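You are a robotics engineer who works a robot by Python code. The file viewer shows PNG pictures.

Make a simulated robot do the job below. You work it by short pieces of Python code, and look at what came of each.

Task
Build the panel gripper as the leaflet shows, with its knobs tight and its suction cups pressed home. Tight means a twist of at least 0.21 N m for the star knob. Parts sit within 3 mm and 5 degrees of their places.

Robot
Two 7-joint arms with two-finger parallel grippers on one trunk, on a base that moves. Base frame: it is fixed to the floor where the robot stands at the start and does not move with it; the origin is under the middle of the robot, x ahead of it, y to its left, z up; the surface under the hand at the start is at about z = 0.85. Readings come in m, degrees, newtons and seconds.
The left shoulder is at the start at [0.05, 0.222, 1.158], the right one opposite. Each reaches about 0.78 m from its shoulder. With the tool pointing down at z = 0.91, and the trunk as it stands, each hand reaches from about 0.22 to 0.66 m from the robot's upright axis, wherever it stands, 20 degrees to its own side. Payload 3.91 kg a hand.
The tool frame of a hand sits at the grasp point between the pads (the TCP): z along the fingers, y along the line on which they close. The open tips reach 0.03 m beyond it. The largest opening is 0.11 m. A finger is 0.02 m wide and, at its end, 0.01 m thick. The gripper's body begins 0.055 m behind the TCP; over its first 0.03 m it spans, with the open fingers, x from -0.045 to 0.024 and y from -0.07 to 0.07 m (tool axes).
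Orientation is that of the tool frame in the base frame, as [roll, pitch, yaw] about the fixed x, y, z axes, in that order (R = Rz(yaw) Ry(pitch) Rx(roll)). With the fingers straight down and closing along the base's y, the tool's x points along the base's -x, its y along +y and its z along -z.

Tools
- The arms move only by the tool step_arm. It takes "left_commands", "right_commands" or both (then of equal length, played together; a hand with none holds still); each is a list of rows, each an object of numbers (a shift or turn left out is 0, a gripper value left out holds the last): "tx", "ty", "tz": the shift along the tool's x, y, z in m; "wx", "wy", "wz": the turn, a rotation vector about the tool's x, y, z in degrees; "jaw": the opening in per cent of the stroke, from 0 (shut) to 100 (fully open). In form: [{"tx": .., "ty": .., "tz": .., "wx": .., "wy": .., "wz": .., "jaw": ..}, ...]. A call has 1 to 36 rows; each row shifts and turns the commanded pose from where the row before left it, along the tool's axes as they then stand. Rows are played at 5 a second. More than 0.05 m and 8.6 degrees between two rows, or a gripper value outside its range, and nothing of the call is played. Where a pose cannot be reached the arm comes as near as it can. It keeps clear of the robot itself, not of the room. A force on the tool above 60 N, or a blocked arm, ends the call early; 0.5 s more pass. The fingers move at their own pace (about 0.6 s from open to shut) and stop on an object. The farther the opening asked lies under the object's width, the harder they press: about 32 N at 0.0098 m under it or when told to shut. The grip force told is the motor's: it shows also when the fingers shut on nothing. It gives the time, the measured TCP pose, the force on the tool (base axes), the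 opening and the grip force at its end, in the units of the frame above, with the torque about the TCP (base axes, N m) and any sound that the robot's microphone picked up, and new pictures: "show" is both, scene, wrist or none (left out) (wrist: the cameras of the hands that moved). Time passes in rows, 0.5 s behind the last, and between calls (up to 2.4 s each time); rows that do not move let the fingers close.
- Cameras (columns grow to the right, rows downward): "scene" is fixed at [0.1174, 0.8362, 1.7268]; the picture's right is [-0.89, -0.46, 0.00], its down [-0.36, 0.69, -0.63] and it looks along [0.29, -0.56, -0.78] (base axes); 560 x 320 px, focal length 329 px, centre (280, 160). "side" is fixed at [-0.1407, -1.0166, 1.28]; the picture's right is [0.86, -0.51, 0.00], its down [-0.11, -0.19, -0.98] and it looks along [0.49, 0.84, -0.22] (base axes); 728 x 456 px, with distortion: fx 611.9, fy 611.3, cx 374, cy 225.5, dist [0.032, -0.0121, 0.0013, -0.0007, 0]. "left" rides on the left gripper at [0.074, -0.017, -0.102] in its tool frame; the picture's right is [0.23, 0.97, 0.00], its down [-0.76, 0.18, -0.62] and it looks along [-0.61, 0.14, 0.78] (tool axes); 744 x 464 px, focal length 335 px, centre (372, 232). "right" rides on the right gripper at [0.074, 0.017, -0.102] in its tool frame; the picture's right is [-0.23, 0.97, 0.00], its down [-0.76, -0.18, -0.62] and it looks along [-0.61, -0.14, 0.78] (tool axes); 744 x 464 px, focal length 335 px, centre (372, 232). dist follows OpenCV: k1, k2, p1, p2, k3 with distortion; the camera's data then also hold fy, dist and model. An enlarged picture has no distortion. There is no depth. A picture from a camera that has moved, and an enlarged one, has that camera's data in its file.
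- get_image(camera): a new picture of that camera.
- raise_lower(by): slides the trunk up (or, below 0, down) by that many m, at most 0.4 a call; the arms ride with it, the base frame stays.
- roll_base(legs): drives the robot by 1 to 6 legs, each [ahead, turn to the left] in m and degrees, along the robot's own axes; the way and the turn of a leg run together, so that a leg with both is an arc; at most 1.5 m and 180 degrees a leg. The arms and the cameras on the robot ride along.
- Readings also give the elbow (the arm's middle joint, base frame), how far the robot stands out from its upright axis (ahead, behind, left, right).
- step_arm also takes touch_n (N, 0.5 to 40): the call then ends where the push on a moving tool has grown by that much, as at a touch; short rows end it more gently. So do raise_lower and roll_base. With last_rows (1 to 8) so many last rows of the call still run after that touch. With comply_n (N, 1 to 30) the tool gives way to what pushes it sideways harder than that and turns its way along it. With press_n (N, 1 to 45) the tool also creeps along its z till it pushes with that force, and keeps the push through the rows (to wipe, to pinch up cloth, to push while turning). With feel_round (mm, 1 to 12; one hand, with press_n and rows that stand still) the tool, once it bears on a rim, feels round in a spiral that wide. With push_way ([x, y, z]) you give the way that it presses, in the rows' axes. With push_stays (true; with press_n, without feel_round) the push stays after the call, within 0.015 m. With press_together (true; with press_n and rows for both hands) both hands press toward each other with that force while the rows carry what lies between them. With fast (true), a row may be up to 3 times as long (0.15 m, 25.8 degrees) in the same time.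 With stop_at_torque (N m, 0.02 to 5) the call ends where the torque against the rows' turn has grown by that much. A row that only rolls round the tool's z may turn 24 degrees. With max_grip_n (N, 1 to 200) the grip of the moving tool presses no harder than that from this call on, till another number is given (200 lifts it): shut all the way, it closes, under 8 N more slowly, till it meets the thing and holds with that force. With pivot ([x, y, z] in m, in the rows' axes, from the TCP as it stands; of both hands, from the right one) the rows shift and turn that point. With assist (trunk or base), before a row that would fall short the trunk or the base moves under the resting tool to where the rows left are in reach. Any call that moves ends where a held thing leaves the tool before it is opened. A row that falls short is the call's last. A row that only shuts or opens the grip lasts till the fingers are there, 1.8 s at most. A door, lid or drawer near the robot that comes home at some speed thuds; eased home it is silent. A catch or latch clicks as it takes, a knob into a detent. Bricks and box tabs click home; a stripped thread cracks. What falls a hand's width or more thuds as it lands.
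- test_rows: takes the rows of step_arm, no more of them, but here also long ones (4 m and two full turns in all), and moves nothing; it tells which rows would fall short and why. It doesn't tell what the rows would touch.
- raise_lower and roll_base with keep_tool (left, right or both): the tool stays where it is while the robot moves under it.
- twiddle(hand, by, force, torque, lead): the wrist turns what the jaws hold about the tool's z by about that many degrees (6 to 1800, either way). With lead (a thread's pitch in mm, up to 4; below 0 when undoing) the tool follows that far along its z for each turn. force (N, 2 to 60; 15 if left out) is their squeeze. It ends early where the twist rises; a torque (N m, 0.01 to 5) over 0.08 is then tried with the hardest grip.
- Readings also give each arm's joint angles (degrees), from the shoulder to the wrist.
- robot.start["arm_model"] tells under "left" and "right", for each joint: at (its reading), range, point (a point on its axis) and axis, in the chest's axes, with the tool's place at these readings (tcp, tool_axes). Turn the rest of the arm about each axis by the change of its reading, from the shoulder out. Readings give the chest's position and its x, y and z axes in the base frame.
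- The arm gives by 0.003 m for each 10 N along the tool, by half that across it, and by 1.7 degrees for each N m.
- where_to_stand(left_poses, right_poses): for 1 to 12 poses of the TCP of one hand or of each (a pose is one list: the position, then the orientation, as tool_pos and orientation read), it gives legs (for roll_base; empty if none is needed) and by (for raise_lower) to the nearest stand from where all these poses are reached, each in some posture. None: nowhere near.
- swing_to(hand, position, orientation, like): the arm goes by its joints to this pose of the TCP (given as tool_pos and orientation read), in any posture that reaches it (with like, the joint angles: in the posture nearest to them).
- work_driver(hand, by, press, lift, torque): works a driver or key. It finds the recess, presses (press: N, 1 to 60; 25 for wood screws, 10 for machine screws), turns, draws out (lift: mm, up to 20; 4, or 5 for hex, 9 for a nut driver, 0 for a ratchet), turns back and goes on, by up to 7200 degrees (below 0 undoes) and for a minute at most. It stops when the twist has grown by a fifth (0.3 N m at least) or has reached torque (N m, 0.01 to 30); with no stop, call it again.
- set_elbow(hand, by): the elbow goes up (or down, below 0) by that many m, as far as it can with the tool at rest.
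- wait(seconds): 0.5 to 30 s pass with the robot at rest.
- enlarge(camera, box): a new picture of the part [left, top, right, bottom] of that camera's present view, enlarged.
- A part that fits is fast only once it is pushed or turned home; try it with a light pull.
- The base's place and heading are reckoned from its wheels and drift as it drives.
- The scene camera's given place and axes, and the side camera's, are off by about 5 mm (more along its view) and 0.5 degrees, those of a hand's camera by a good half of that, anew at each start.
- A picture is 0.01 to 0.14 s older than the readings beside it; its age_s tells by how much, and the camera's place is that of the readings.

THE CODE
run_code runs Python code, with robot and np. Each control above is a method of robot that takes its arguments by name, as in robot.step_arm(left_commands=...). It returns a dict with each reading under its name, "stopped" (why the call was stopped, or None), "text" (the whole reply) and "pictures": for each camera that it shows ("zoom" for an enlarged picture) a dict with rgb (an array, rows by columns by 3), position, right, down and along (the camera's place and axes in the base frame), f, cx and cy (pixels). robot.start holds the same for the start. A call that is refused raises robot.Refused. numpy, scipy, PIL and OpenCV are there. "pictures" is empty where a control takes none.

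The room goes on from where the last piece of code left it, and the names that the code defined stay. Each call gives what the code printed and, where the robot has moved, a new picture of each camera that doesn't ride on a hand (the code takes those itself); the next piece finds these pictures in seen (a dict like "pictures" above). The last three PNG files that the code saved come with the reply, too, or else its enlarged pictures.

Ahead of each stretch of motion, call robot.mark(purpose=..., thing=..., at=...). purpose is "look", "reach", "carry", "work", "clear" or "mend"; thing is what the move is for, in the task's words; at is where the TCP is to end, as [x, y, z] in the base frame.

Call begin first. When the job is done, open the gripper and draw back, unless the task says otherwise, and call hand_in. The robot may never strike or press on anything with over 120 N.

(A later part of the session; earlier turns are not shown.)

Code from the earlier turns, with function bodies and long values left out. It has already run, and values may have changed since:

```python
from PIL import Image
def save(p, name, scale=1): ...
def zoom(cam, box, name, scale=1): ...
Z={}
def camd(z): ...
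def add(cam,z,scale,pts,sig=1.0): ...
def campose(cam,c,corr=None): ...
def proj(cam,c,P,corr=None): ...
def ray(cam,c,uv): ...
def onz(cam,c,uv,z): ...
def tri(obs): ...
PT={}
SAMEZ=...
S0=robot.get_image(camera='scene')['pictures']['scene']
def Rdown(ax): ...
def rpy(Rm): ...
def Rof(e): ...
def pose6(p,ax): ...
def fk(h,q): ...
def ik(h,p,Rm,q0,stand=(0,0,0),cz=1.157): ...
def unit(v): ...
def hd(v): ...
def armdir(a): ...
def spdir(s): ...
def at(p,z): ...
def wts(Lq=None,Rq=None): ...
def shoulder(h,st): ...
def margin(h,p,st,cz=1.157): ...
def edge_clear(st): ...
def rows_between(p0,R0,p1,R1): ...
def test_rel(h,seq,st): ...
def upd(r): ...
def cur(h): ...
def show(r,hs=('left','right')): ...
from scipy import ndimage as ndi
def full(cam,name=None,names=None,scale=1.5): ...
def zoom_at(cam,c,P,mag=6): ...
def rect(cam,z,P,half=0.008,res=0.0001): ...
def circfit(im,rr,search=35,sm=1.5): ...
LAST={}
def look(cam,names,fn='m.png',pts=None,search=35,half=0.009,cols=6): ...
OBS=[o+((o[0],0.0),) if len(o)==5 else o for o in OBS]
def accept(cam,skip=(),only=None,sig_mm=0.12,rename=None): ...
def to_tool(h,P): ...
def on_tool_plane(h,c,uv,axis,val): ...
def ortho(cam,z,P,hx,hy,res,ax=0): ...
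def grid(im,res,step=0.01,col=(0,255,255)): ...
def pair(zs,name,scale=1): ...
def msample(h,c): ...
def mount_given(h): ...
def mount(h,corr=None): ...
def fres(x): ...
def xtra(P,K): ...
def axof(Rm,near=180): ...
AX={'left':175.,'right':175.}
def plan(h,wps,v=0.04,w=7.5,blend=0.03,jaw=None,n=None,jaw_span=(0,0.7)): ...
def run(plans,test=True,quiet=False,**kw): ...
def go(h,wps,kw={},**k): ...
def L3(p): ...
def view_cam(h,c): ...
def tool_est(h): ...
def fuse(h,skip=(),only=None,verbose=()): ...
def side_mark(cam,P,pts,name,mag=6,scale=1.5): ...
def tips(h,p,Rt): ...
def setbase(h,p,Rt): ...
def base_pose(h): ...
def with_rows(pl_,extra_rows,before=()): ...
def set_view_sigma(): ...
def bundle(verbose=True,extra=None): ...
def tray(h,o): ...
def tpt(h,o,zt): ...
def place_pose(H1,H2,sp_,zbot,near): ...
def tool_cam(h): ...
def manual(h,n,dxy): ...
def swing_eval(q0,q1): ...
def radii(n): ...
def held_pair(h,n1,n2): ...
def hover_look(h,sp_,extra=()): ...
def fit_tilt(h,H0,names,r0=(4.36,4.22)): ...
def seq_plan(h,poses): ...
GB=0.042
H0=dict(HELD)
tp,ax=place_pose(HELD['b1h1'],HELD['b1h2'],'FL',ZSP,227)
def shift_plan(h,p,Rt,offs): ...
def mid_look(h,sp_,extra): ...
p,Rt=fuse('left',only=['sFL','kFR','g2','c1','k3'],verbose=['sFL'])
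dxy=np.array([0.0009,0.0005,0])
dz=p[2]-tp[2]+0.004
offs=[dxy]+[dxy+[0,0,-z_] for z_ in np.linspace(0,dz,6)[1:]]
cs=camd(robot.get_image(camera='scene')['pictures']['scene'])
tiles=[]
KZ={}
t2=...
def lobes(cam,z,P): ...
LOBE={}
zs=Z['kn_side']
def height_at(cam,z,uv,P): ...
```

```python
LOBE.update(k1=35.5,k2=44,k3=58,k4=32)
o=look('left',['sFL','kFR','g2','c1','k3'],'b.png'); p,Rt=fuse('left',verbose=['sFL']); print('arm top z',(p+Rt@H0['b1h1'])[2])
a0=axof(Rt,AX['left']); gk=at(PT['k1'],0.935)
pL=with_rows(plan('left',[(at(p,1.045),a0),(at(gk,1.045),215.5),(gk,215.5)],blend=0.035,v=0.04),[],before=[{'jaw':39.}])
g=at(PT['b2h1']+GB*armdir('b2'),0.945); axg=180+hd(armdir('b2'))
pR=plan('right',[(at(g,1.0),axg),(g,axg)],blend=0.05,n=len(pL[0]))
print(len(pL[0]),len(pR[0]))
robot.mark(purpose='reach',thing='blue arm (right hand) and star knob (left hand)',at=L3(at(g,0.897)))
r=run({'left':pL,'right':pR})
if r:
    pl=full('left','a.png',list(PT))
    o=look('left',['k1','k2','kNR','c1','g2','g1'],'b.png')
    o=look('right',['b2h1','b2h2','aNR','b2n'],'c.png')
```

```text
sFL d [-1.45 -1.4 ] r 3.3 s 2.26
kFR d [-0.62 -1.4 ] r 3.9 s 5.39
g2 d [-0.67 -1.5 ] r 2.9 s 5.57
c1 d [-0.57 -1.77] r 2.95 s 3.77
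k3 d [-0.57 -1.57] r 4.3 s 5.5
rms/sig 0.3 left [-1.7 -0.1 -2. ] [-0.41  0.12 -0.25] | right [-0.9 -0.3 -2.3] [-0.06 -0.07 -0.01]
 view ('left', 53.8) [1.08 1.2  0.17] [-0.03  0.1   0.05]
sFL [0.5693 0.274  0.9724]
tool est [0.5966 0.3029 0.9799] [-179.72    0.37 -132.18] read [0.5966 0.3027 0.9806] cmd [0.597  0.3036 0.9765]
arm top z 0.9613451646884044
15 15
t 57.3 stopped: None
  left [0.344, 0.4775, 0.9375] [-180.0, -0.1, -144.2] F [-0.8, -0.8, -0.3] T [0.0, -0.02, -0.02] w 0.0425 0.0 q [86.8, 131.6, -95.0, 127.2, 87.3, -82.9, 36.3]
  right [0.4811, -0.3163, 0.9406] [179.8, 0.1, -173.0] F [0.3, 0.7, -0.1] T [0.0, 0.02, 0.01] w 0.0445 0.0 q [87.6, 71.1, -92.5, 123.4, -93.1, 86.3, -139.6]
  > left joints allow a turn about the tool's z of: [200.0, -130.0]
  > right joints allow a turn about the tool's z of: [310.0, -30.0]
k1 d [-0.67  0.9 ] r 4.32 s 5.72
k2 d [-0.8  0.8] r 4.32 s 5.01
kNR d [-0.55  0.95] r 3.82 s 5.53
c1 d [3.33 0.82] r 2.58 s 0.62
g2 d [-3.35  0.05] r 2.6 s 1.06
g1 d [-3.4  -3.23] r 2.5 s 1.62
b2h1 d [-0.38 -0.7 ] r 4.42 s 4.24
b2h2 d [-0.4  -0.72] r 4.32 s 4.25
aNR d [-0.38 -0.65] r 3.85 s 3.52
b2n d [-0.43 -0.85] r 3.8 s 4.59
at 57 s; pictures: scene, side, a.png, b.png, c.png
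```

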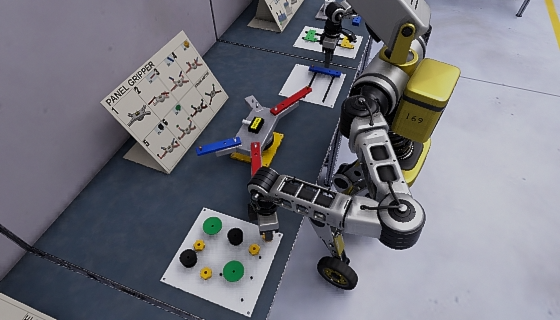

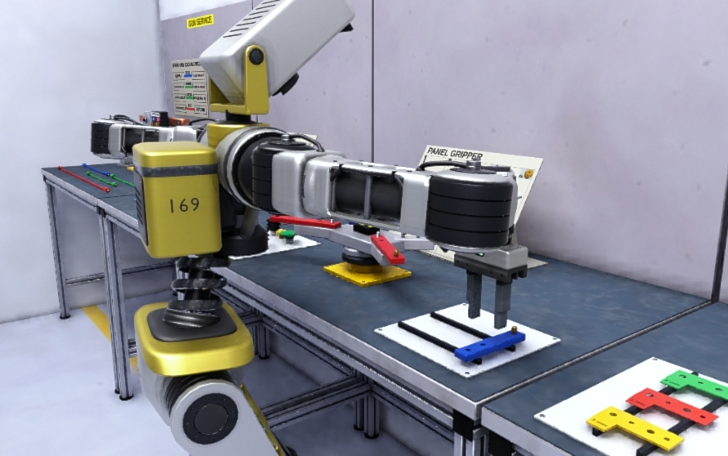

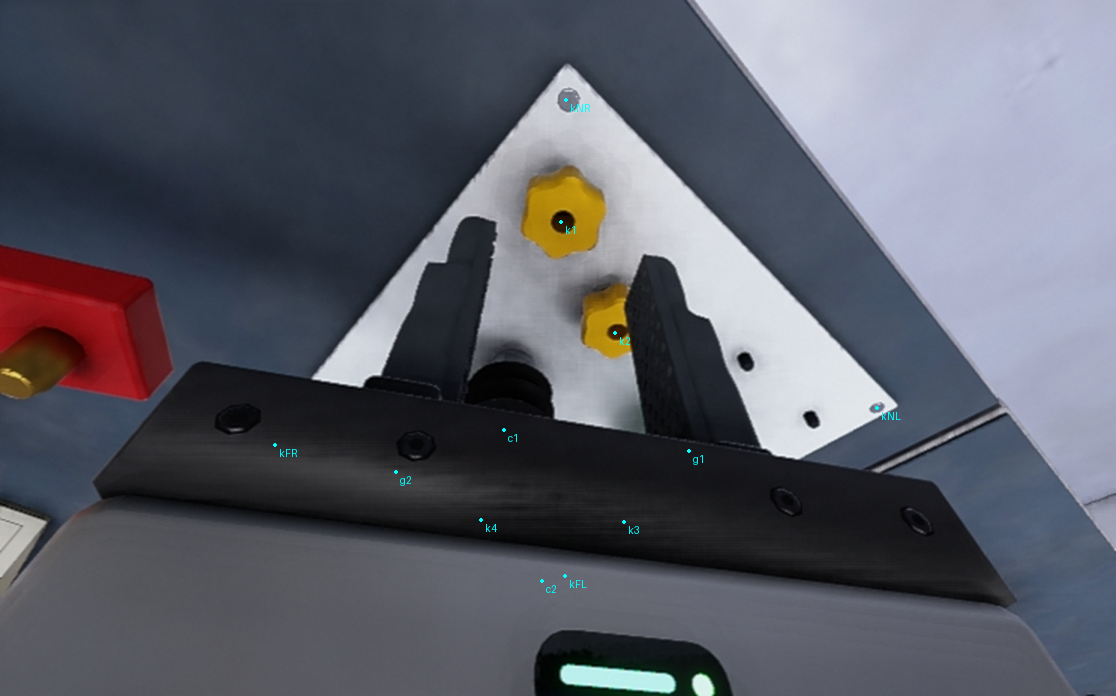

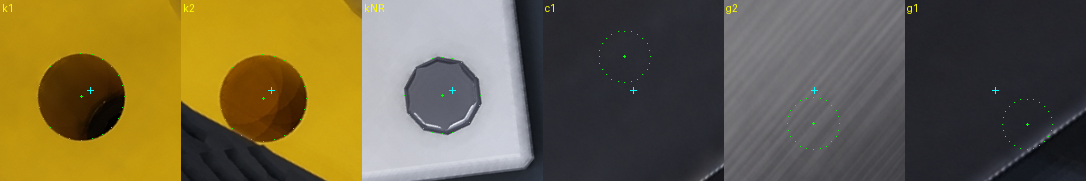

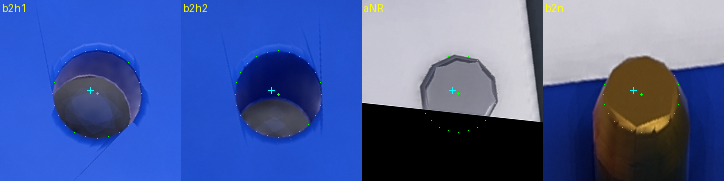

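```python
OBS=[o_ for o_ in OBS if not(o_[5]==('left',53.8) and o_[2]=='sFL')]
accept('left',only=['k1','k2','kNR']); msample('left',LAST['left']['k1']['c'])
p,Rt=fuse('right',skip=['aNR'],verbose=['b2h1','k1']); LEST=tool_est('left'); print(LEST[0]); setbase('right',p,Rt)
g=at(PT['b2h1']+GB*armdir('b2'),PT['b2h1'][2]+0.0205); axg=180+hd(armdir('b2'))
r=run({'right':with_rows(plan('right',[(g,axg)],v=0.02),[{},{'jaw':0.}])})
o=look('right',['b2h1','b2h2','aNR'],'b.png')
pr=full('right','a.png',list(PT))
```

```text
rms/sig 0.28 left [-1.8 -0.1 -2. ] [-0.42  0.11 -0.24] | right [-0.8 -0.4 -2.2] [-0.07 -0.08 -0.01]
 view ('left', 57.3) [ 0.47 -0.51  0.06] [-0.01 -0.01 -0.01]
 view ('right', 57.3) [0.27 0.44 0.07] [ 0.   -0.    0.02]
b2h1 [ 0.4405 -0.3231  0.8756]
k1 [0.3432 0.4784 0.8756]
tool est [ 0.4819 -0.3167  0.9413] [ 179.83    0.1  -172.95] read [ 0.4811 -0.3163  0.9406] cmd [ 0.4822 -0.3178  0.945 ]
[0.343  0.478  0.9368]
t 59.0 stopped: None
  right [0.4822, -0.3195, 0.8964] [179.8, 0.1, -172.9] F [0.2, 1.0, 0.6] T [0.0, 0.01, 0.01] w 0.0277 31.8 q [81.8, 70.4, -95.3, 121.8, -99.2, 80.2, -139.7]
  > right joints allow a turn about the tool's z of: [310.0, -30.0]
b2h1 d [ 0.52 -0.75] r 4.45 s 4.02
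b2h2 d [ 0.67 -0.67] r 4.35 s 3.92
aNR d [ 0.25 -0.07] r 3.9 s 4.95
at 59 s; pictures: scene, side, b.png, a.png
```

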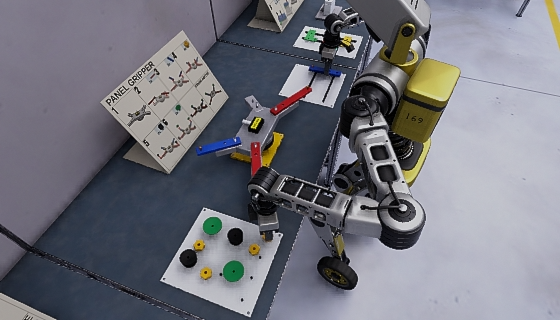

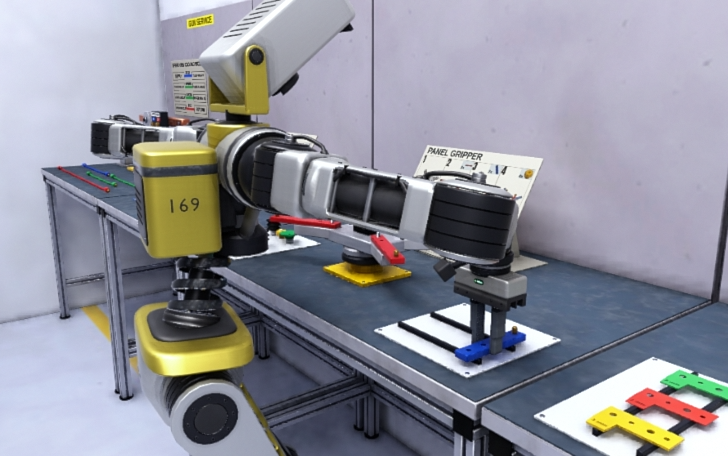

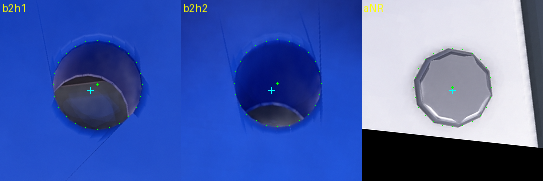

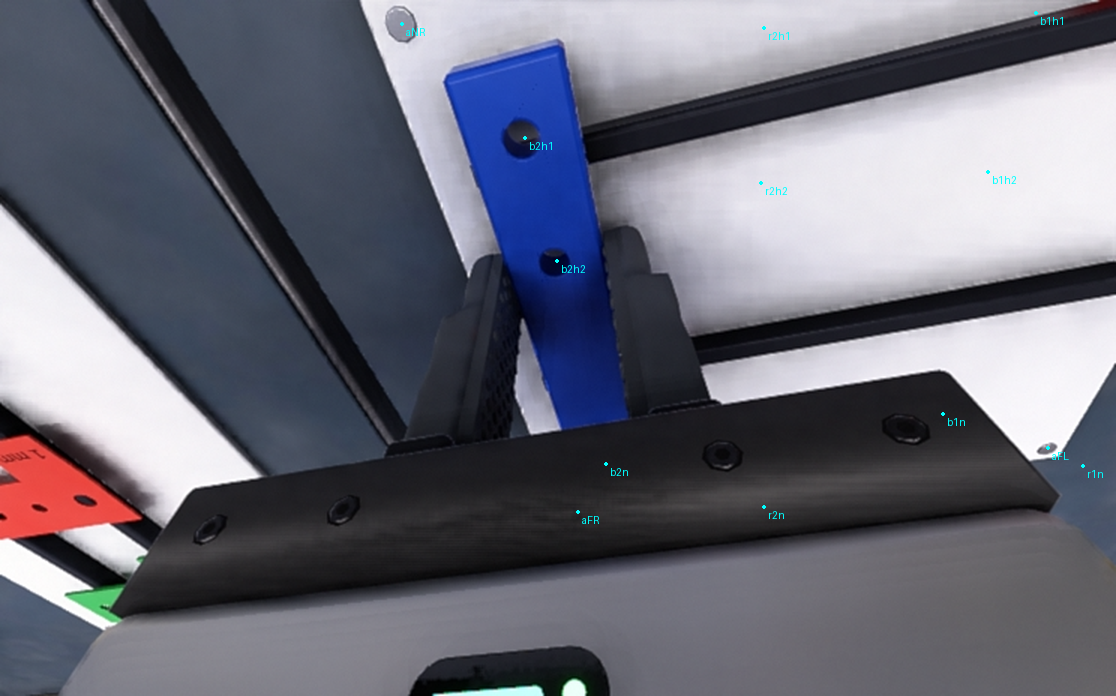

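```python
print('leaflet foot',[onz('scene',camd(S0),uv,0.85) for uv in [(228,98),(166,174)]])
p,Rt=fuse('right',only=['aNR'],verbose=['b2h1'])
zt=((PT['b2h1']-p)@Rt)[2]; z2=held_pair('right','b2h1','b2h2'); print('zt',zt,'by spacing',z2); zt=(zt+z2)/2
HELD={n:tpt('right',LAST['right'][n],zt) for n in('b2h1','b2h2')}; print(HELD); H0=dict(HELD)
tp,ax=place_pose(HELD['b2h1'],HELD['b2h2'],'FR',PT['sFR'][2]+0.008,147); print(tp,ax)
setbase('right',p,Rt); a0=axof(Rt,AX['right'])
pl_=plan('right',[(at(p,0.97),a0),(at(p+0.35*(tp-p),1.045),a0+0.3*(ax-a0)),(at(tp,1.04),ax),(tp,ax)],blend=0.05,v=0.045); print(len(pl_[0]))
robot.mark(purpose='carry',thing='blue arm',at=L3(at(tp,tp[2]-0.03)))
r=run({'right':pl_})
if r:
    pr=full('right','a.png',list(PT))
    hover_look('right','FR',['aFL','yFR'])
```

```text
leaflet foot [array([0.7858, 0.0052, 0.85  ]), array([0.7593, 0.4267, 0.85  ])]
rms/sig 0.28 left [-1.8 -0.1 -2. ] [-0.42  0.11 -0.24] | right [-0.8 -0.4 -2.2] [-0.07 -0.08 -0.01]
 view ('right', 59.0) [-0.2   0.06 -0.03] [ 0.  0. -0.]
b2h1 [ 0.4405 -0.3231  0.8756]
tool est [ 0.4817 -0.3186  0.8968] [ 179.82    0.15 -172.95] read [ 0.4822 -0.3195  0.8964] cmd [ 0.4822 -0.318   0.8961]
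zt 0.02108019259691941 by spacing 0.020669083006755073
{'b2h1': array([ 0.0413, -0.0002,  0.0209]), 'b2h2': array([ 0.0073, -0.0002,  0.0209])}
[0.6259 0.0728 1.0131] 146.79910754537948
14
t 62.2 stopped: None
  right [0.6271, 0.0715, 1.012] [-179.9, -0.3, 146.6] F [-0.4, 0.3, -1.6] T [0.03, 0.02, -0.03] w 0.0277 32.9 q [96.1, -13.0, -89.9, 52.6, -84.2, 92.7, -85.7]
  > right joints allow a turn about the tool's z of: [260.0, -80.0]
cam tool [0.6277 0.0719 1.0107] [-179.9728   -0.3662  146.6147]
b2h1 d [ 0.03 -0.02] r 4.42 s 4.57
b2h2 d [ 0.03 -0.02] r 4.32 s 4.0
sFR d [ 3.45 -3.48] r 3.18 s 3.11
aFL d [-0.72  1.15] r 3.85 s 5.58
yFR d [0.05 0.65] r 3.5 s 2.6
{'b2h1': array([ 0.0413, -0.0002,  0.0209]), 'b2h2': array([ 0.0072, -0.0002,  0.0209])}
at 62 s; pictures: scene, side, a.png, b.png, c.png
```

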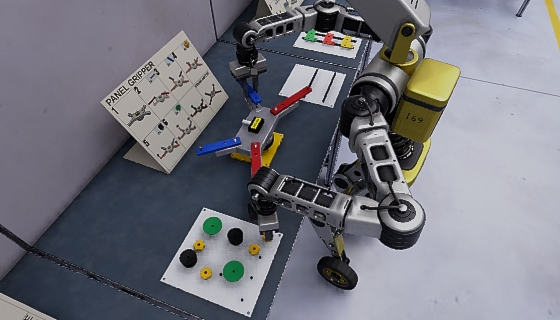

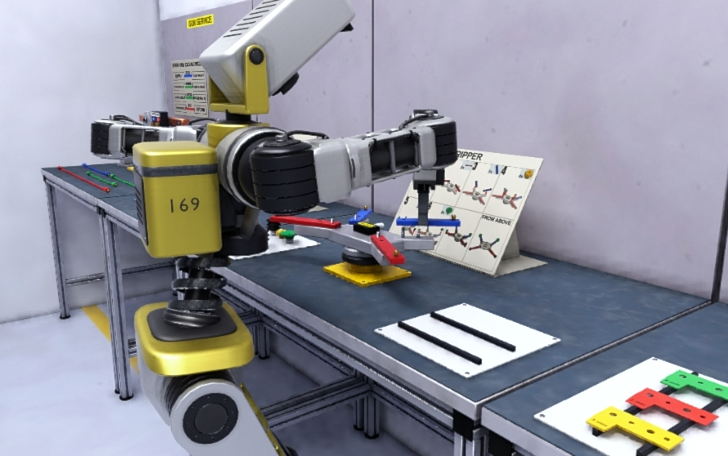

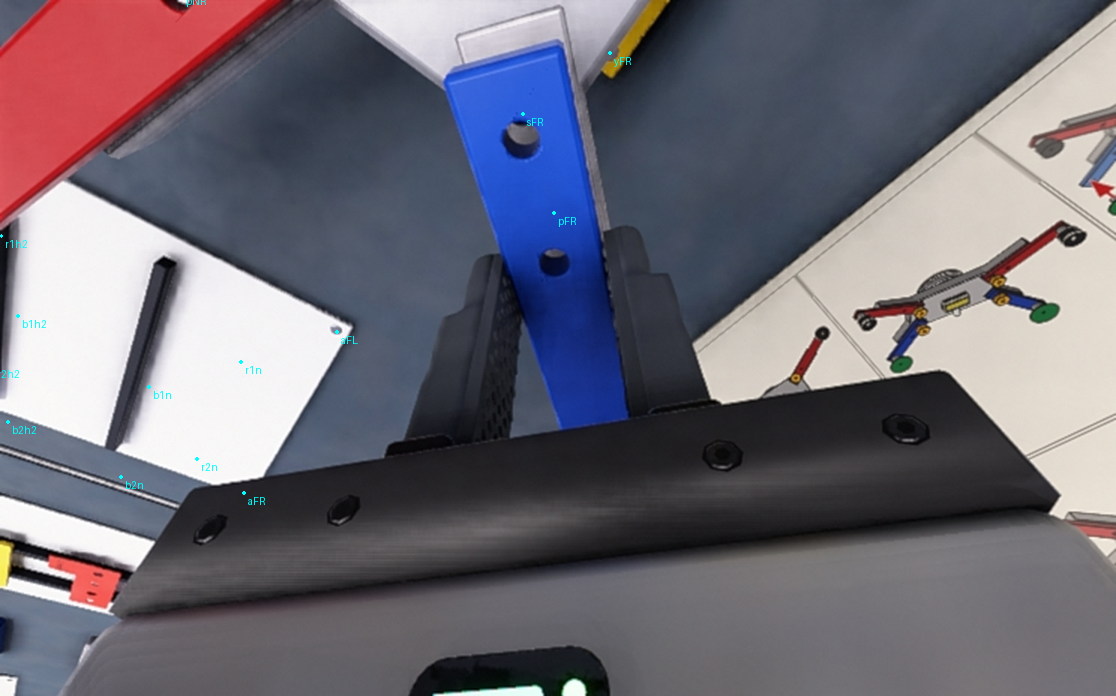

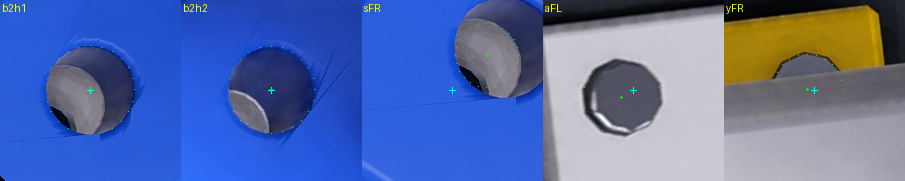

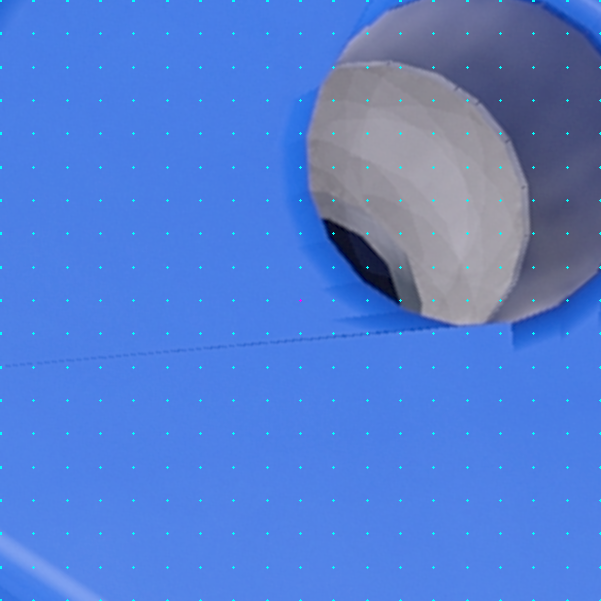

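```python
manual('right','sFR',(-0.44,0.1)); accept('right',only=['sFR'],sig_mm=0.3)
p,Rt=fuse('right',only=['aFL'],verbose=['sFR'])
tp,ax=place_pose(HELD['b2h1'],HELD['b2h2'],'FR',PT['sFR'][2]+0.003,147); print(tp,ax,(tp-p)*1000)
setbase('right',p,Rt)
r=run({'right':plan('right',[(tp,ax)],v=0.003)},touch_n=5)
hover_look('right','FR',['aFL'])
p,Rt=tool_cam('right'); z=side_mark('side',PT['pFR'],[p+Rt@v for v in HELD.values()]+[PT['sFR'],PT['pFR']],'a.png')
```

```text
rms/sig 0.28 left [-1.8 -0.1 -2. ] [-0.42  0.11 -0.24] | right [-0.8 -0.3 -2.3] [-0.1  -0.08 -0.04]
 view ('right', 62.2) [0.33 0.02 0.56] [-0.05 -0.02  0.03]
sFR [0.5912 0.0953 0.9723]
tool est [0.6281 0.072  1.0114] [-179.93   -0.31  146.64] read [0.6271 0.0715 1.012 ] cmd [0.6259 0.0728 1.0131]
[0.6259 0.0728 1.0082] 146.81651931260322 [-2.1637  0.7857 -3.2121]
t 63.1 stopped: None
  right [0.6251, 0.073, 1.0081] [-180.0, 0.4, 146.8] F [-0.6, -0.4, -1.9] T [0.02, 0.01, 0.04] w 0.0277 32.2 q [96.0, -12.7, -90.3, 54.1, -84.7, 92.1, -84.7]
  > right joints allow a turn about the tool's z of: [260.0, -80.0]
cam tool [0.6256 0.0726 1.0087] [179.9379   0.298  146.7514]
b2h1 d [ 0.05 -0.1 ] r 4.42 s 4.64
b2h2 d [ 0.05 -0.08] r 4.35 s 3.81
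sFR d [ 1.2  -2.67] r 3.12 s 3.42
aFL d [ 0.18 -0.5 ] r 3.88 s 5.47
{'b2h1': array([ 0.0412, -0.0003,  0.0209]), 'b2h2': array([ 0.0072, -0.0002,  0.0209])}
at 63 s; pictures: scene, side, b.png, c.png, a.png
```

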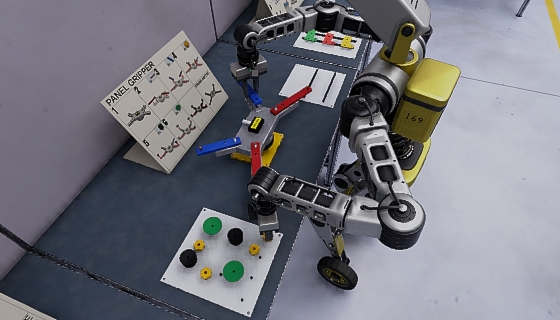

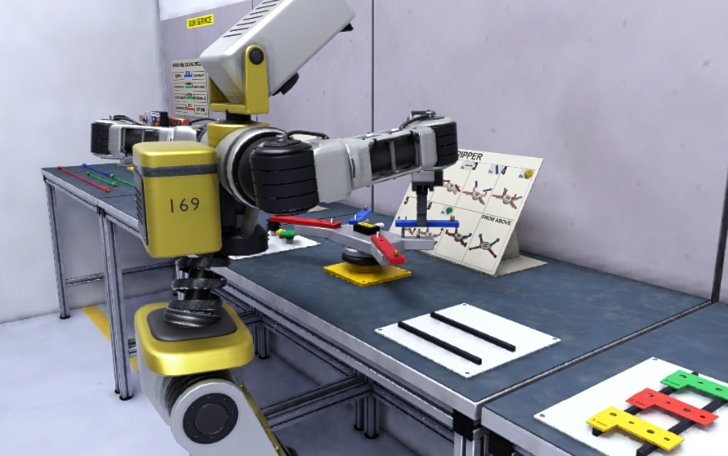

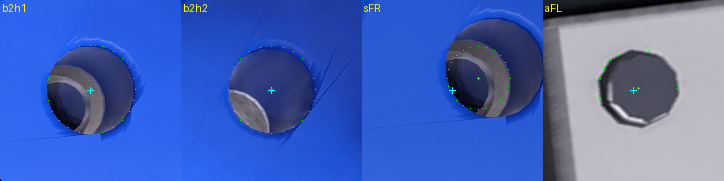

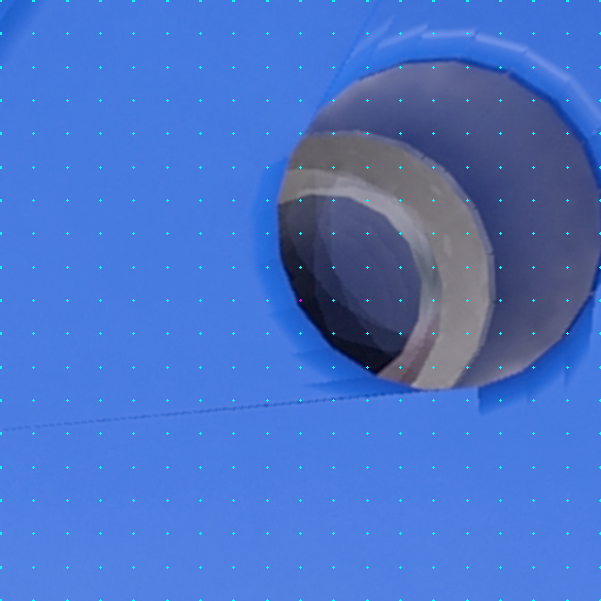

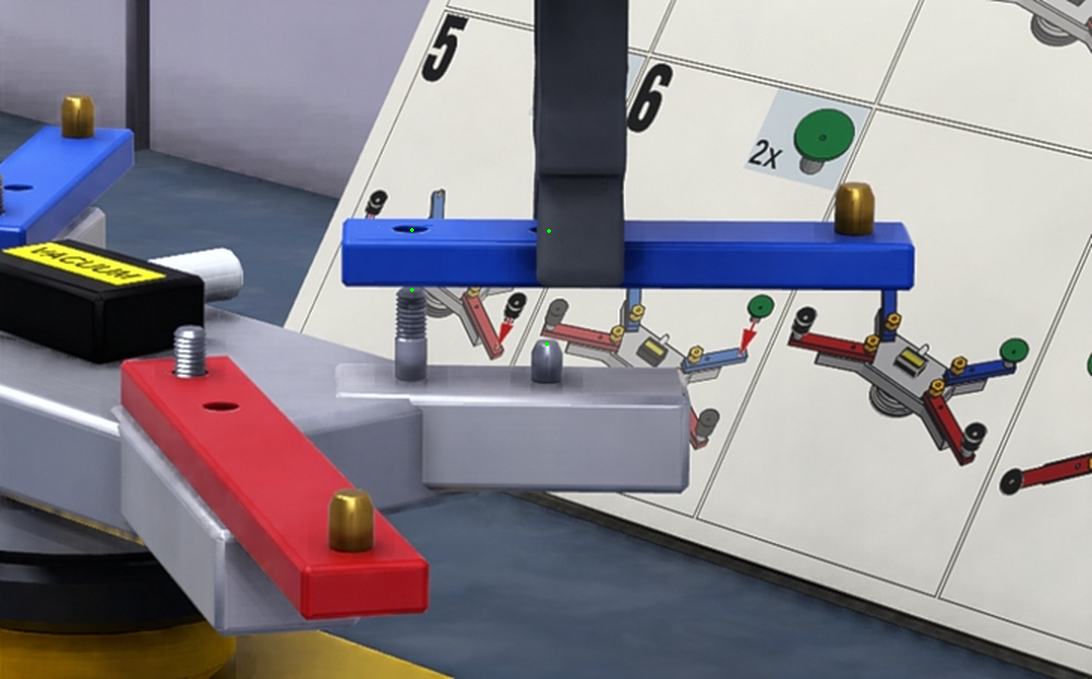

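```python
manual('right','sFR',(0.2,-0.66))
p,Rt=fuse('right',only=['sFR','aFL'],verbose=['sFR']); setbase('right',p,Rt)
tp,ax=place_pose(HELD['b2h1'],HELD['b2h2'],'FR',PT['sFR'][2]-0.0225,147)
dxy=(at(PT['sFR'],0)-at(p+Rt@(HELD['b2h1']+[0,0,0.012]),0)); print(dxy*1000); dz=p[2]-tp[2]+0.003
offs=[dxy+[0,0,-z_] for z_ in np.linspace(0,dz,10)[1:]]
r=run({'right':shift_plan('right',p,Rt,offs)},touch_n=8); print('expected z',tp[2])
z=side_mark('side',PT['pFR'],[],'a.png')
```

```text
rms/sig 0.28 left [-1.8 -0.1 -2. ] [-0.42  0.11 -0.24] | right [-0.7 -0.5 -2.3] [-0.1  -0.09 -0.03]
 view ('right', 63.1) [-0.16  0.53  0.02] [-0.01 -0.    0.  ]
sFR [0.5912 0.0952 0.9723]
tool est [0.6254 0.0732 1.0087] [179.95   0.32 146.76] read [0.6251 0.073  1.0081] cmd [0.6259 0.0728 1.0082]
[ 0.2458 -0.4451  0.    ]
t 65.1 stopped: None
  right [0.6245, 0.0721, 0.9828] [179.9, 0.3, 146.8] F [1.8, -0.5, 5.9] T [-0.01, 0.12, 0.03] w 0.0277 32.4 q [93.3, -12.6, -92.0, 54.7, -86.2, 89.5, -84.5]
  > right joints allow a turn about the tool's z of: [260.0, -80.0]
expected z 0.9826331591999597
at 65 s; pictures: scene, side, a.png
```

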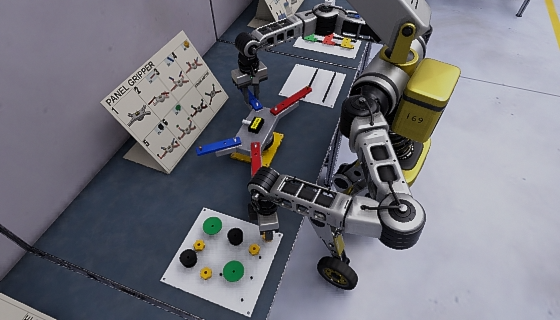

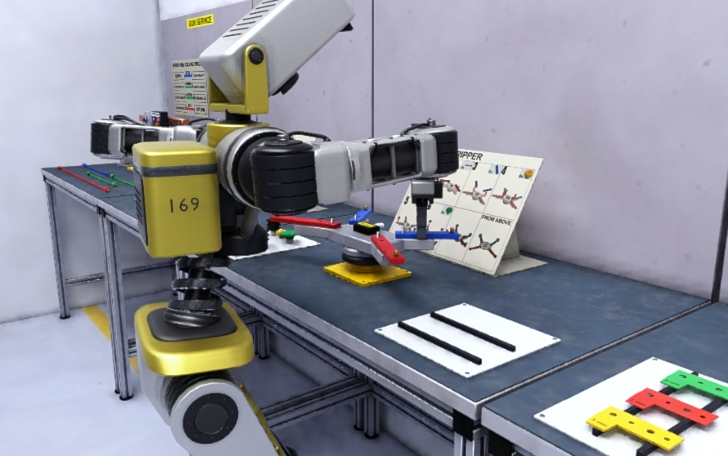

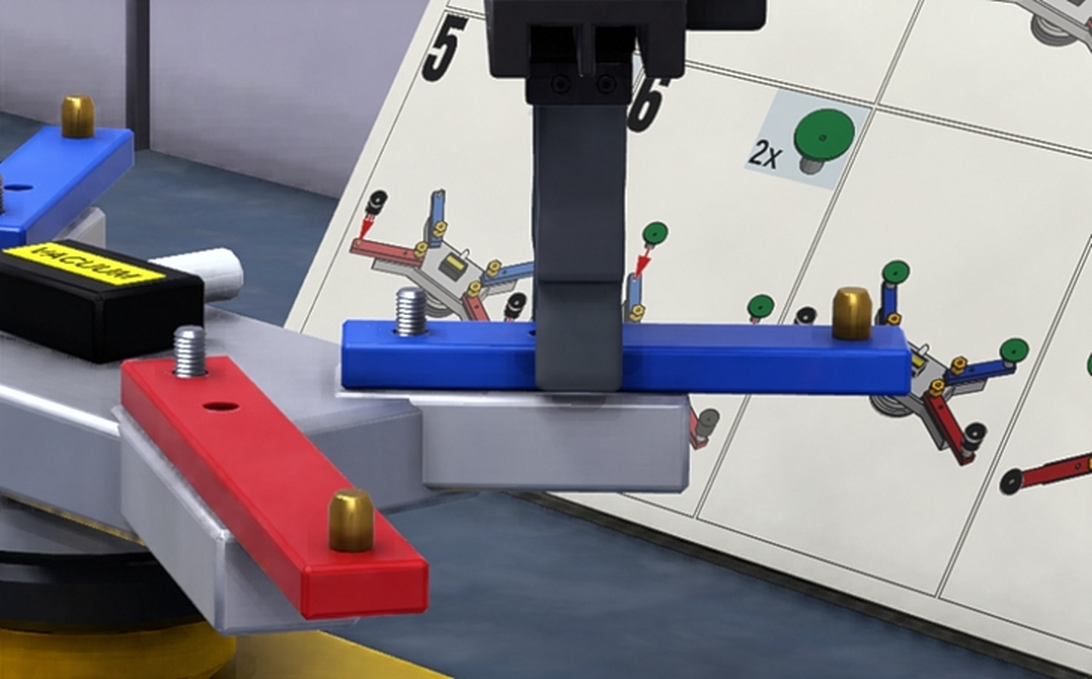

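```python
PK=np.array([0.50,-0.36,1.16]); p,Rt=cur('right')
pR=with_rows(plan('right',[(at(p,1.05),147),(PK,175)],blend=0.04,v=0.04),[],before=[{'jaw':42.}])
setbase('left',*LEST); KD=0.0185
gk=at(PT['k1'],PT['k1'][2]+KD)
pL=plan('left',[(gk,215.5)],v=0.02,n=len(pR[0])); print(len(pL[0]),len(pR[0]))
robot.mark(purpose='reach',thing='star knob (the right hand clears the blue arm)',at=L3(gk))
r=run({'left':pL,'right':pR})
pl=full('left','a.png',list(PT))
o=look('left',['k1','k2','kNR','kNL'],'b.png')
```

```text
16 16
t 69.1 stopped: None
  left [0.3419, 0.4773, 0.8935] [-179.8, 0.0, -144.8] F [-0.6, -0.5, -0.3] T [0.02, 0.01, 0.01] w 0.0425 0.1 q [87.7, 129.8, -105.5, 125.4, 81.1, -75.1, 36.7]
  right [0.498, -0.3602, 1.1606] [-179.8, -0.2, 175.4] F [0.1, 0.2, 0.5] T [0.0, 0.01, -0.03] w 0.0467 0.1 q [121.4, 65.6, -91.0, 103.9, -69.6, 113.5, -137.8]
  > left joints allow a turn about the tool's z of: [210.0, -140.0]
  > right joints allow a turn about the tool's z of: [310.0, -30.0]
k1 d [0.55 0.55] r 4.35 s 5.06
k2 d [0.5  0.38] r 4.32 s 4.94
kNR d [0.6 0.6] r 3.82 s 5.19
kNL d [ 1.02 -0.5 ] r 3.75 s 4.09
at 69 s; pictures: scene, side, a.png, b.png
```

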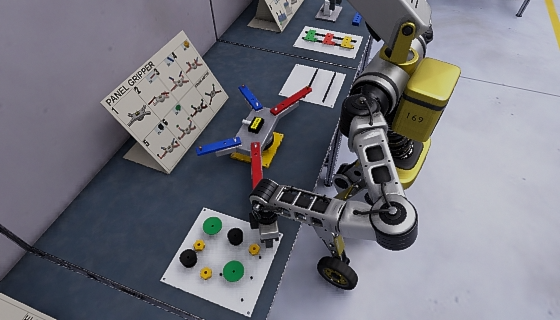

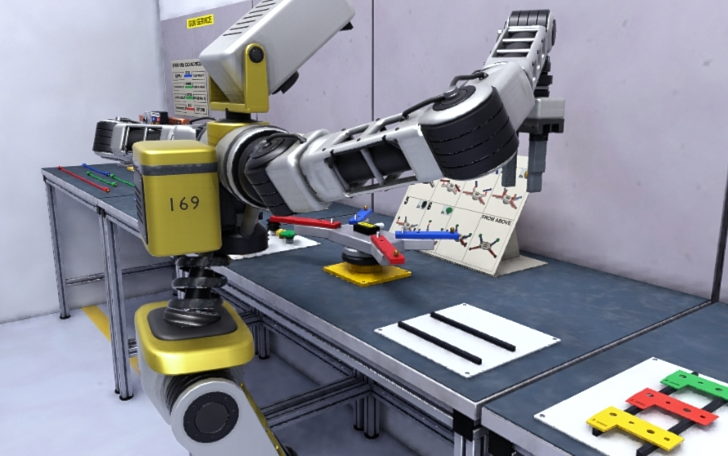

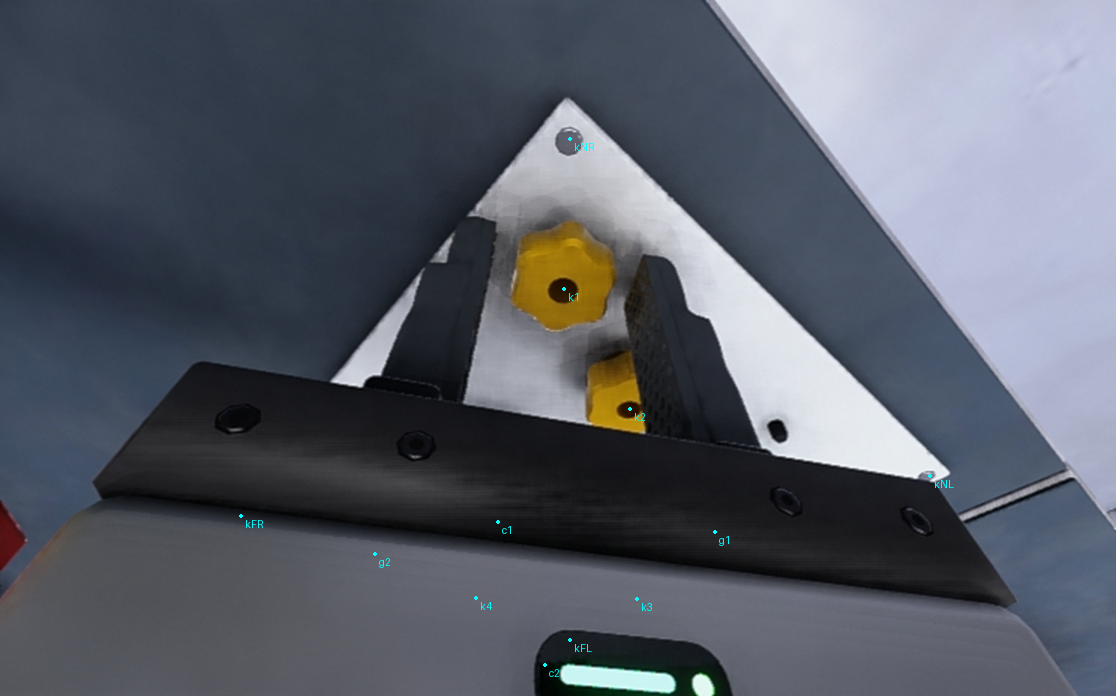

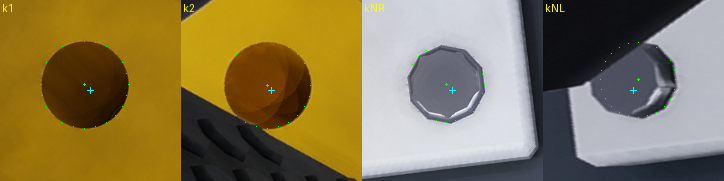

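```python
for s_,l in(('NL',.1597),('NR',.1597),('FL',.1097),('FR',.1097)): PT[s_+'n']=at(PT['s'+s_]+l*spdir(s_),0.9738)
SAMEZ.append(['NLn','NRn','FLn','FRn'])
o=look('scene',['NLn','NRn','FLn','FRn','sNL','sNR','sFL','sFR','k2','k3','k4','g1','g2','c1','c2','kFR','kFL','kNL'],'a.png')
p,Rt=fuse('left',skip=['kNL'],verbose=['k1']); kt=(PT['k1']-p)@Rt; print('knob in tool',kt*1000)
z=zoom('side',[262,195,472,275],'b.png',1.5)
im=rect('left',LAST['left']['k1']['z'],PT['k1'],0.02,0.0001); grid(im,0.0001,0.005).save('c.png')
```

```text
NLn d [ 0.95 -2.78] r 3.42 s 2.05
NRn d [-1.45 -0.02] r 3.78 s 3.67
FLn d [-0.48  0.65] r 3.82 s 3.49
FRn d [-0.38  1.2 ] r 3.58 s 2.89
sNL d [ 0.47 -0.9 ] r 3.1 s 3.3
sNR d [ 0.45 -0.8 ] r 3.08 s 2.7
sFL d [ 0.67 -0.75] r 3.02 s 2.53
sFR d [ 0.4 -0.5] r 3.12 s 2.44
k2 d [-0.4  0. ] r 4.32 s 4.41
k3 d [-0.25  0.3 ] r 4.32 s 4.63
k4 d [-0.13  0.28] r 4.3 s 4.63
g1 d [-0.35 -0.05] r 2.9 s 4.23
g2 d [ 0.02 -0.1 ] r 2.88 s 4.72
c1 d [-0.07 -0.18] r 2.98 s 2.36
c2 d [-0.25  0.28] r 2.98 s 3.43
kFR d [-0.13  0.35] r 3.82 s 4.9
kFL d [-0.25  0.6 ] r 3.82 s 5.18
kNL d [-0.45  0.28] r 3.85 s 5.3
rms/sig 0.28 left [-1.8 -0.2 -2.1] [-0.42  0.1  -0.23] | right [-0.7 -0.4 -2.3] [-0.1  -0.09 -0.03]
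 view ('left', 69.1) [-0.45 -0.43  0.11] [0. 0. 0.]
k1 [0.3433 0.4785 0.8757]
tool est [0.3427 0.478  0.8924] [-179.92   -0.07 -144.75] read [0.3419 0.4773 0.8935] cmd [0.3432 0.4784 0.8941]
knob in tool [-0.8363  0.1126 16.7431]
at 69 s; pictures: a.png, b.png, c.png
```

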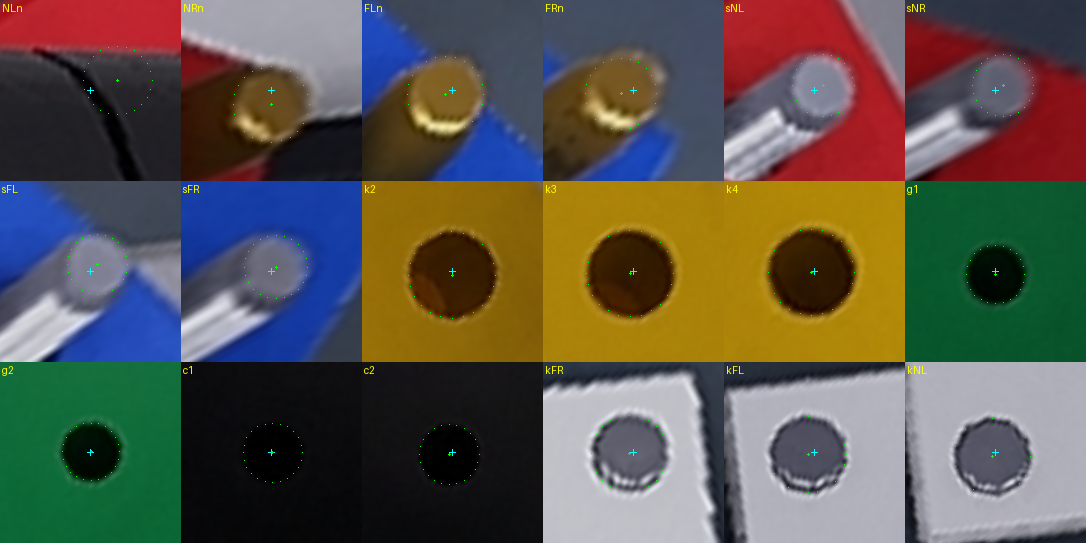

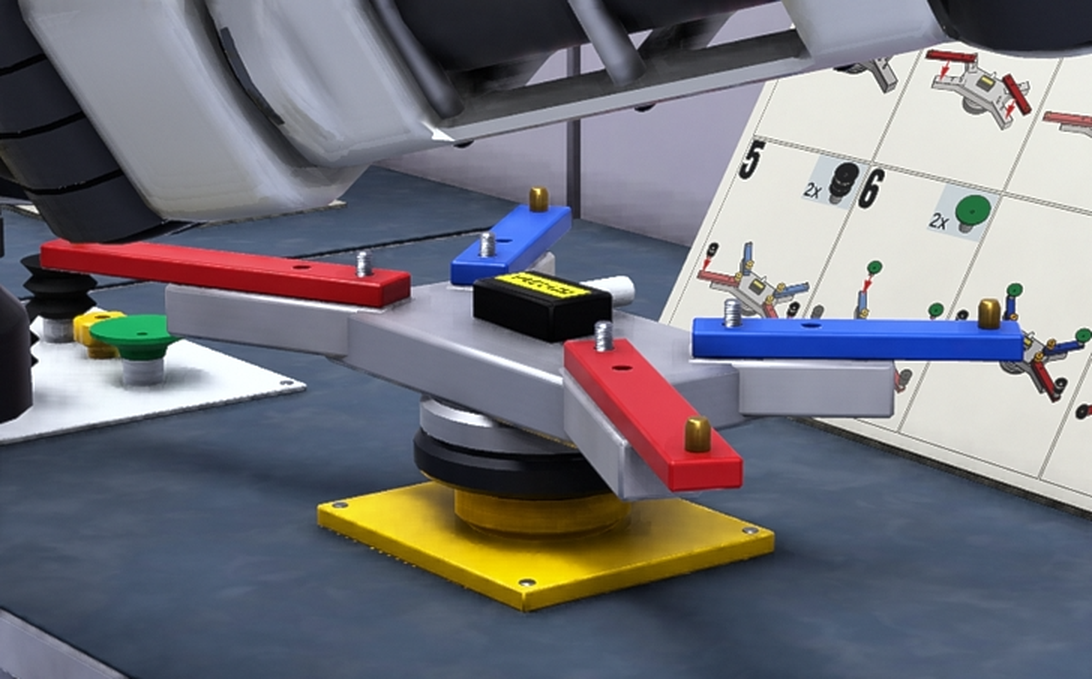

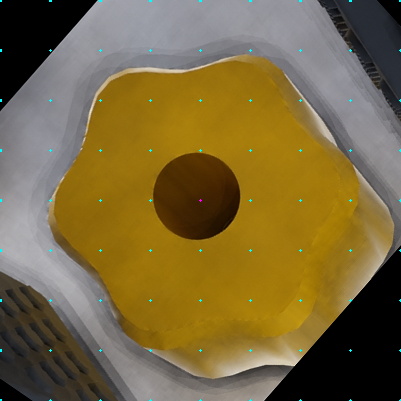

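```python
accept('scene',skip=['NLn'],sig_mm=0.15)
r=upd(robot.step_arm(left_commands=[{'tx':-0.0009,'ty':0.0001},{'jaw':0.}])); show(r,['left'])
o=look('left',['k1','k2','kNR'],'b.png')
p,Rt=fuse('left',skip=['k1'],verbose=['k1','NRn','FLn','FRn']); zt=((PT['k1']-p)@Rt)[2]
KH=tpt('left',LAST['left']['k1'],zt); print('knob in tool',KH*1000)
pl=full('left','a.png')
```

```text
t 69.7 stopped: None
  left [0.3434, 0.4778, 0.8929] [-179.8, 0.0, -144.8] F [-0.5, -0.6, -0.1] T [0.01, 0.0, 0.01] w 0.0291 32.0 q [87.6, 129.6, -105.5, 125.3, 81.2, -75.1, 36.7]
k1 d [1.67 0.25] r 4.4 s 4.83
k2 d [ 1.75 -0.03] r 4.4 s 2.13
kNR d [ 1.12 -0.33] r 3.88 s 5.18
rms/sig 0.31 left [-1.7 -0.2 -2. ] [-0.41  0.1  -0.23] | right [-0.7 -0.5 -2.4] [-0.1  -0.09 -0.02]
 view ('left', 69.7) [-0.98  0.46 -0.55] [-0.01 -0.01  0.08]
FLn [0.6436 0.3549 0.9737]
FRn [0.6823 0.0362 0.9737]
NRn [ 0.4702 -0.0645  0.9737]
k1 [0.3434 0.4785 0.8757]
tool est [0.3431 0.4782 0.8932] [-179.85   -0.06 -144.74] read [0.3434 0.4778 0.8929] cmd [0.3432 0.4784 0.8941]
knob in tool [-0.9483  0.2705 17.5348]
at 70 s; pictures: scene, side, b.png, a.png
```

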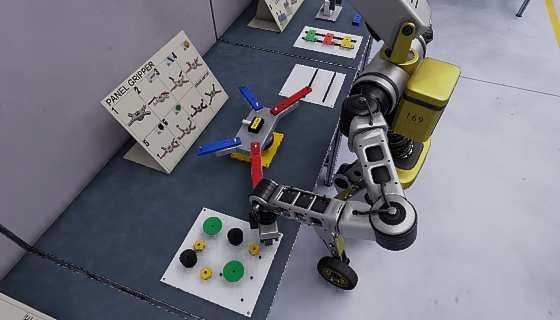

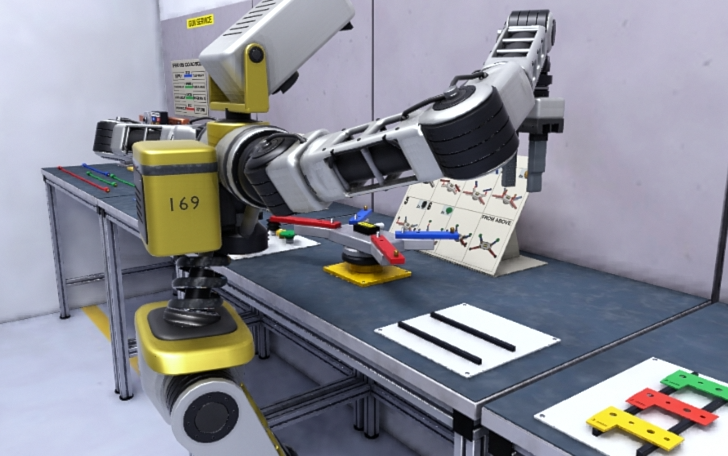

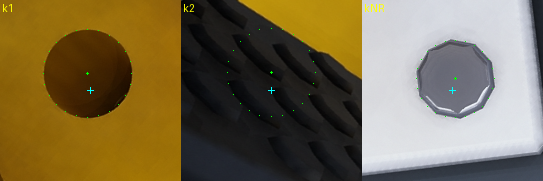

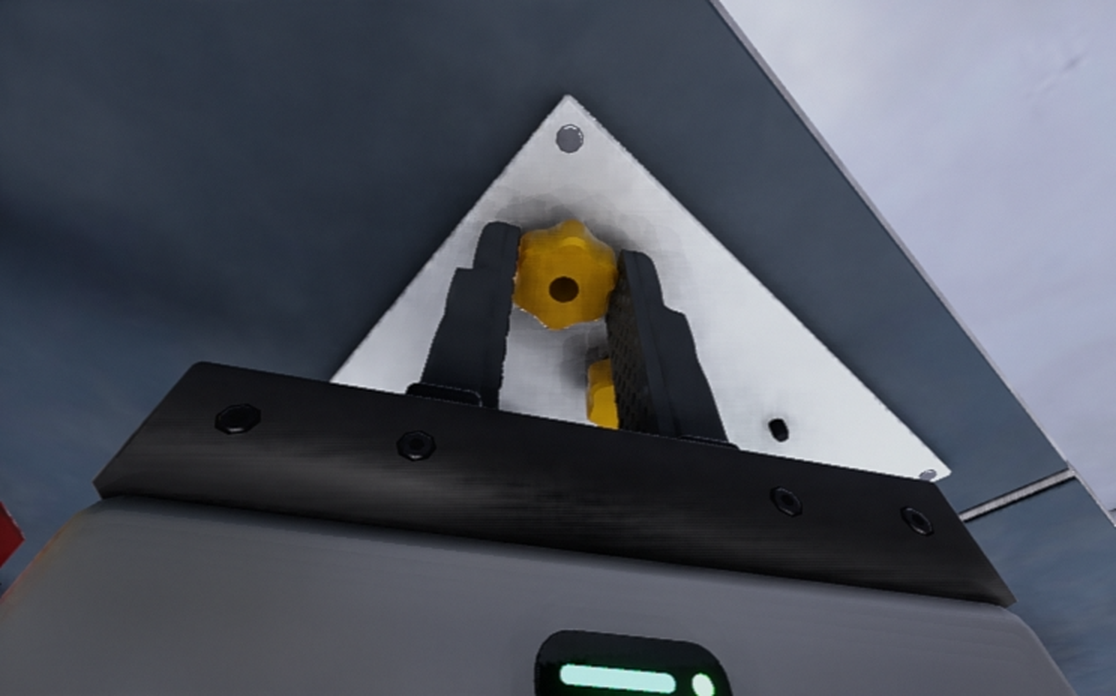

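```python
OBS=[o_ for o_ in OBS if not(o_[5]==('left',69.7) and o_[2]=='k2')]
bundle(verbose=['']); p,Rt=tool_est('left'); zt=(((PT['k1']-p)@Rt)[2]+0.0168)/2; KH=tpt('left',LAST['left']['k1'],zt); print(KH*1000)
KB=0.0222
def knob_pose(sp_,gap,ax): return PT['s'+sp_]+[0,0,gap+KB]-Rdown(ax)@KH
axk=275; tp=knob_pose('NL',0.006,axk); print(tp)
setbase('left',p,Rt); a0=axof(Rt,AX['left'])
pl_=plan('left',[(at(p,1.045),a0+10),(at(tp,1.045),axk),(tp,axk)],blend=0.04,v=0.04); print(len(pl_[0]))
robot.mark(purpose='carry',thing='star knob',at=L3(tp-[0,0,0.008]))
r=run({'left':pl_})
if r:
    pl=full('left','a.png',list(PT))
```

```text
rms/sig 0.31 left [-1.8 -0.2 -2. ] [-0.41  0.1  -0.23] | right [-0.7 -0.5 -2.4] [-0.1  -0.09 -0.02]
 view ('left', 69.7) [-0.89  0.29 -0.09] [ 0.    0.01 -0.01]
[-0.867   0.2617 17.4261]
[0.5004 0.2647 1.018 ]
13
t 72.7 stopped: None
  left [0.5017, 0.2646, 1.0176] [179.8, 0.1, -85.3] F [0.0, -0.1, 0.1] T [-0.01, 0.02, 0.05] w 0.0291 31.9 q [74.4, 76.2, -61.5, 127.8, 95.4, -102.8, 150.9]
  > left joints allow a turn about the tool's z of: [320.0, -20.0]
at 73 s; pictures: scene, side, a.png
```

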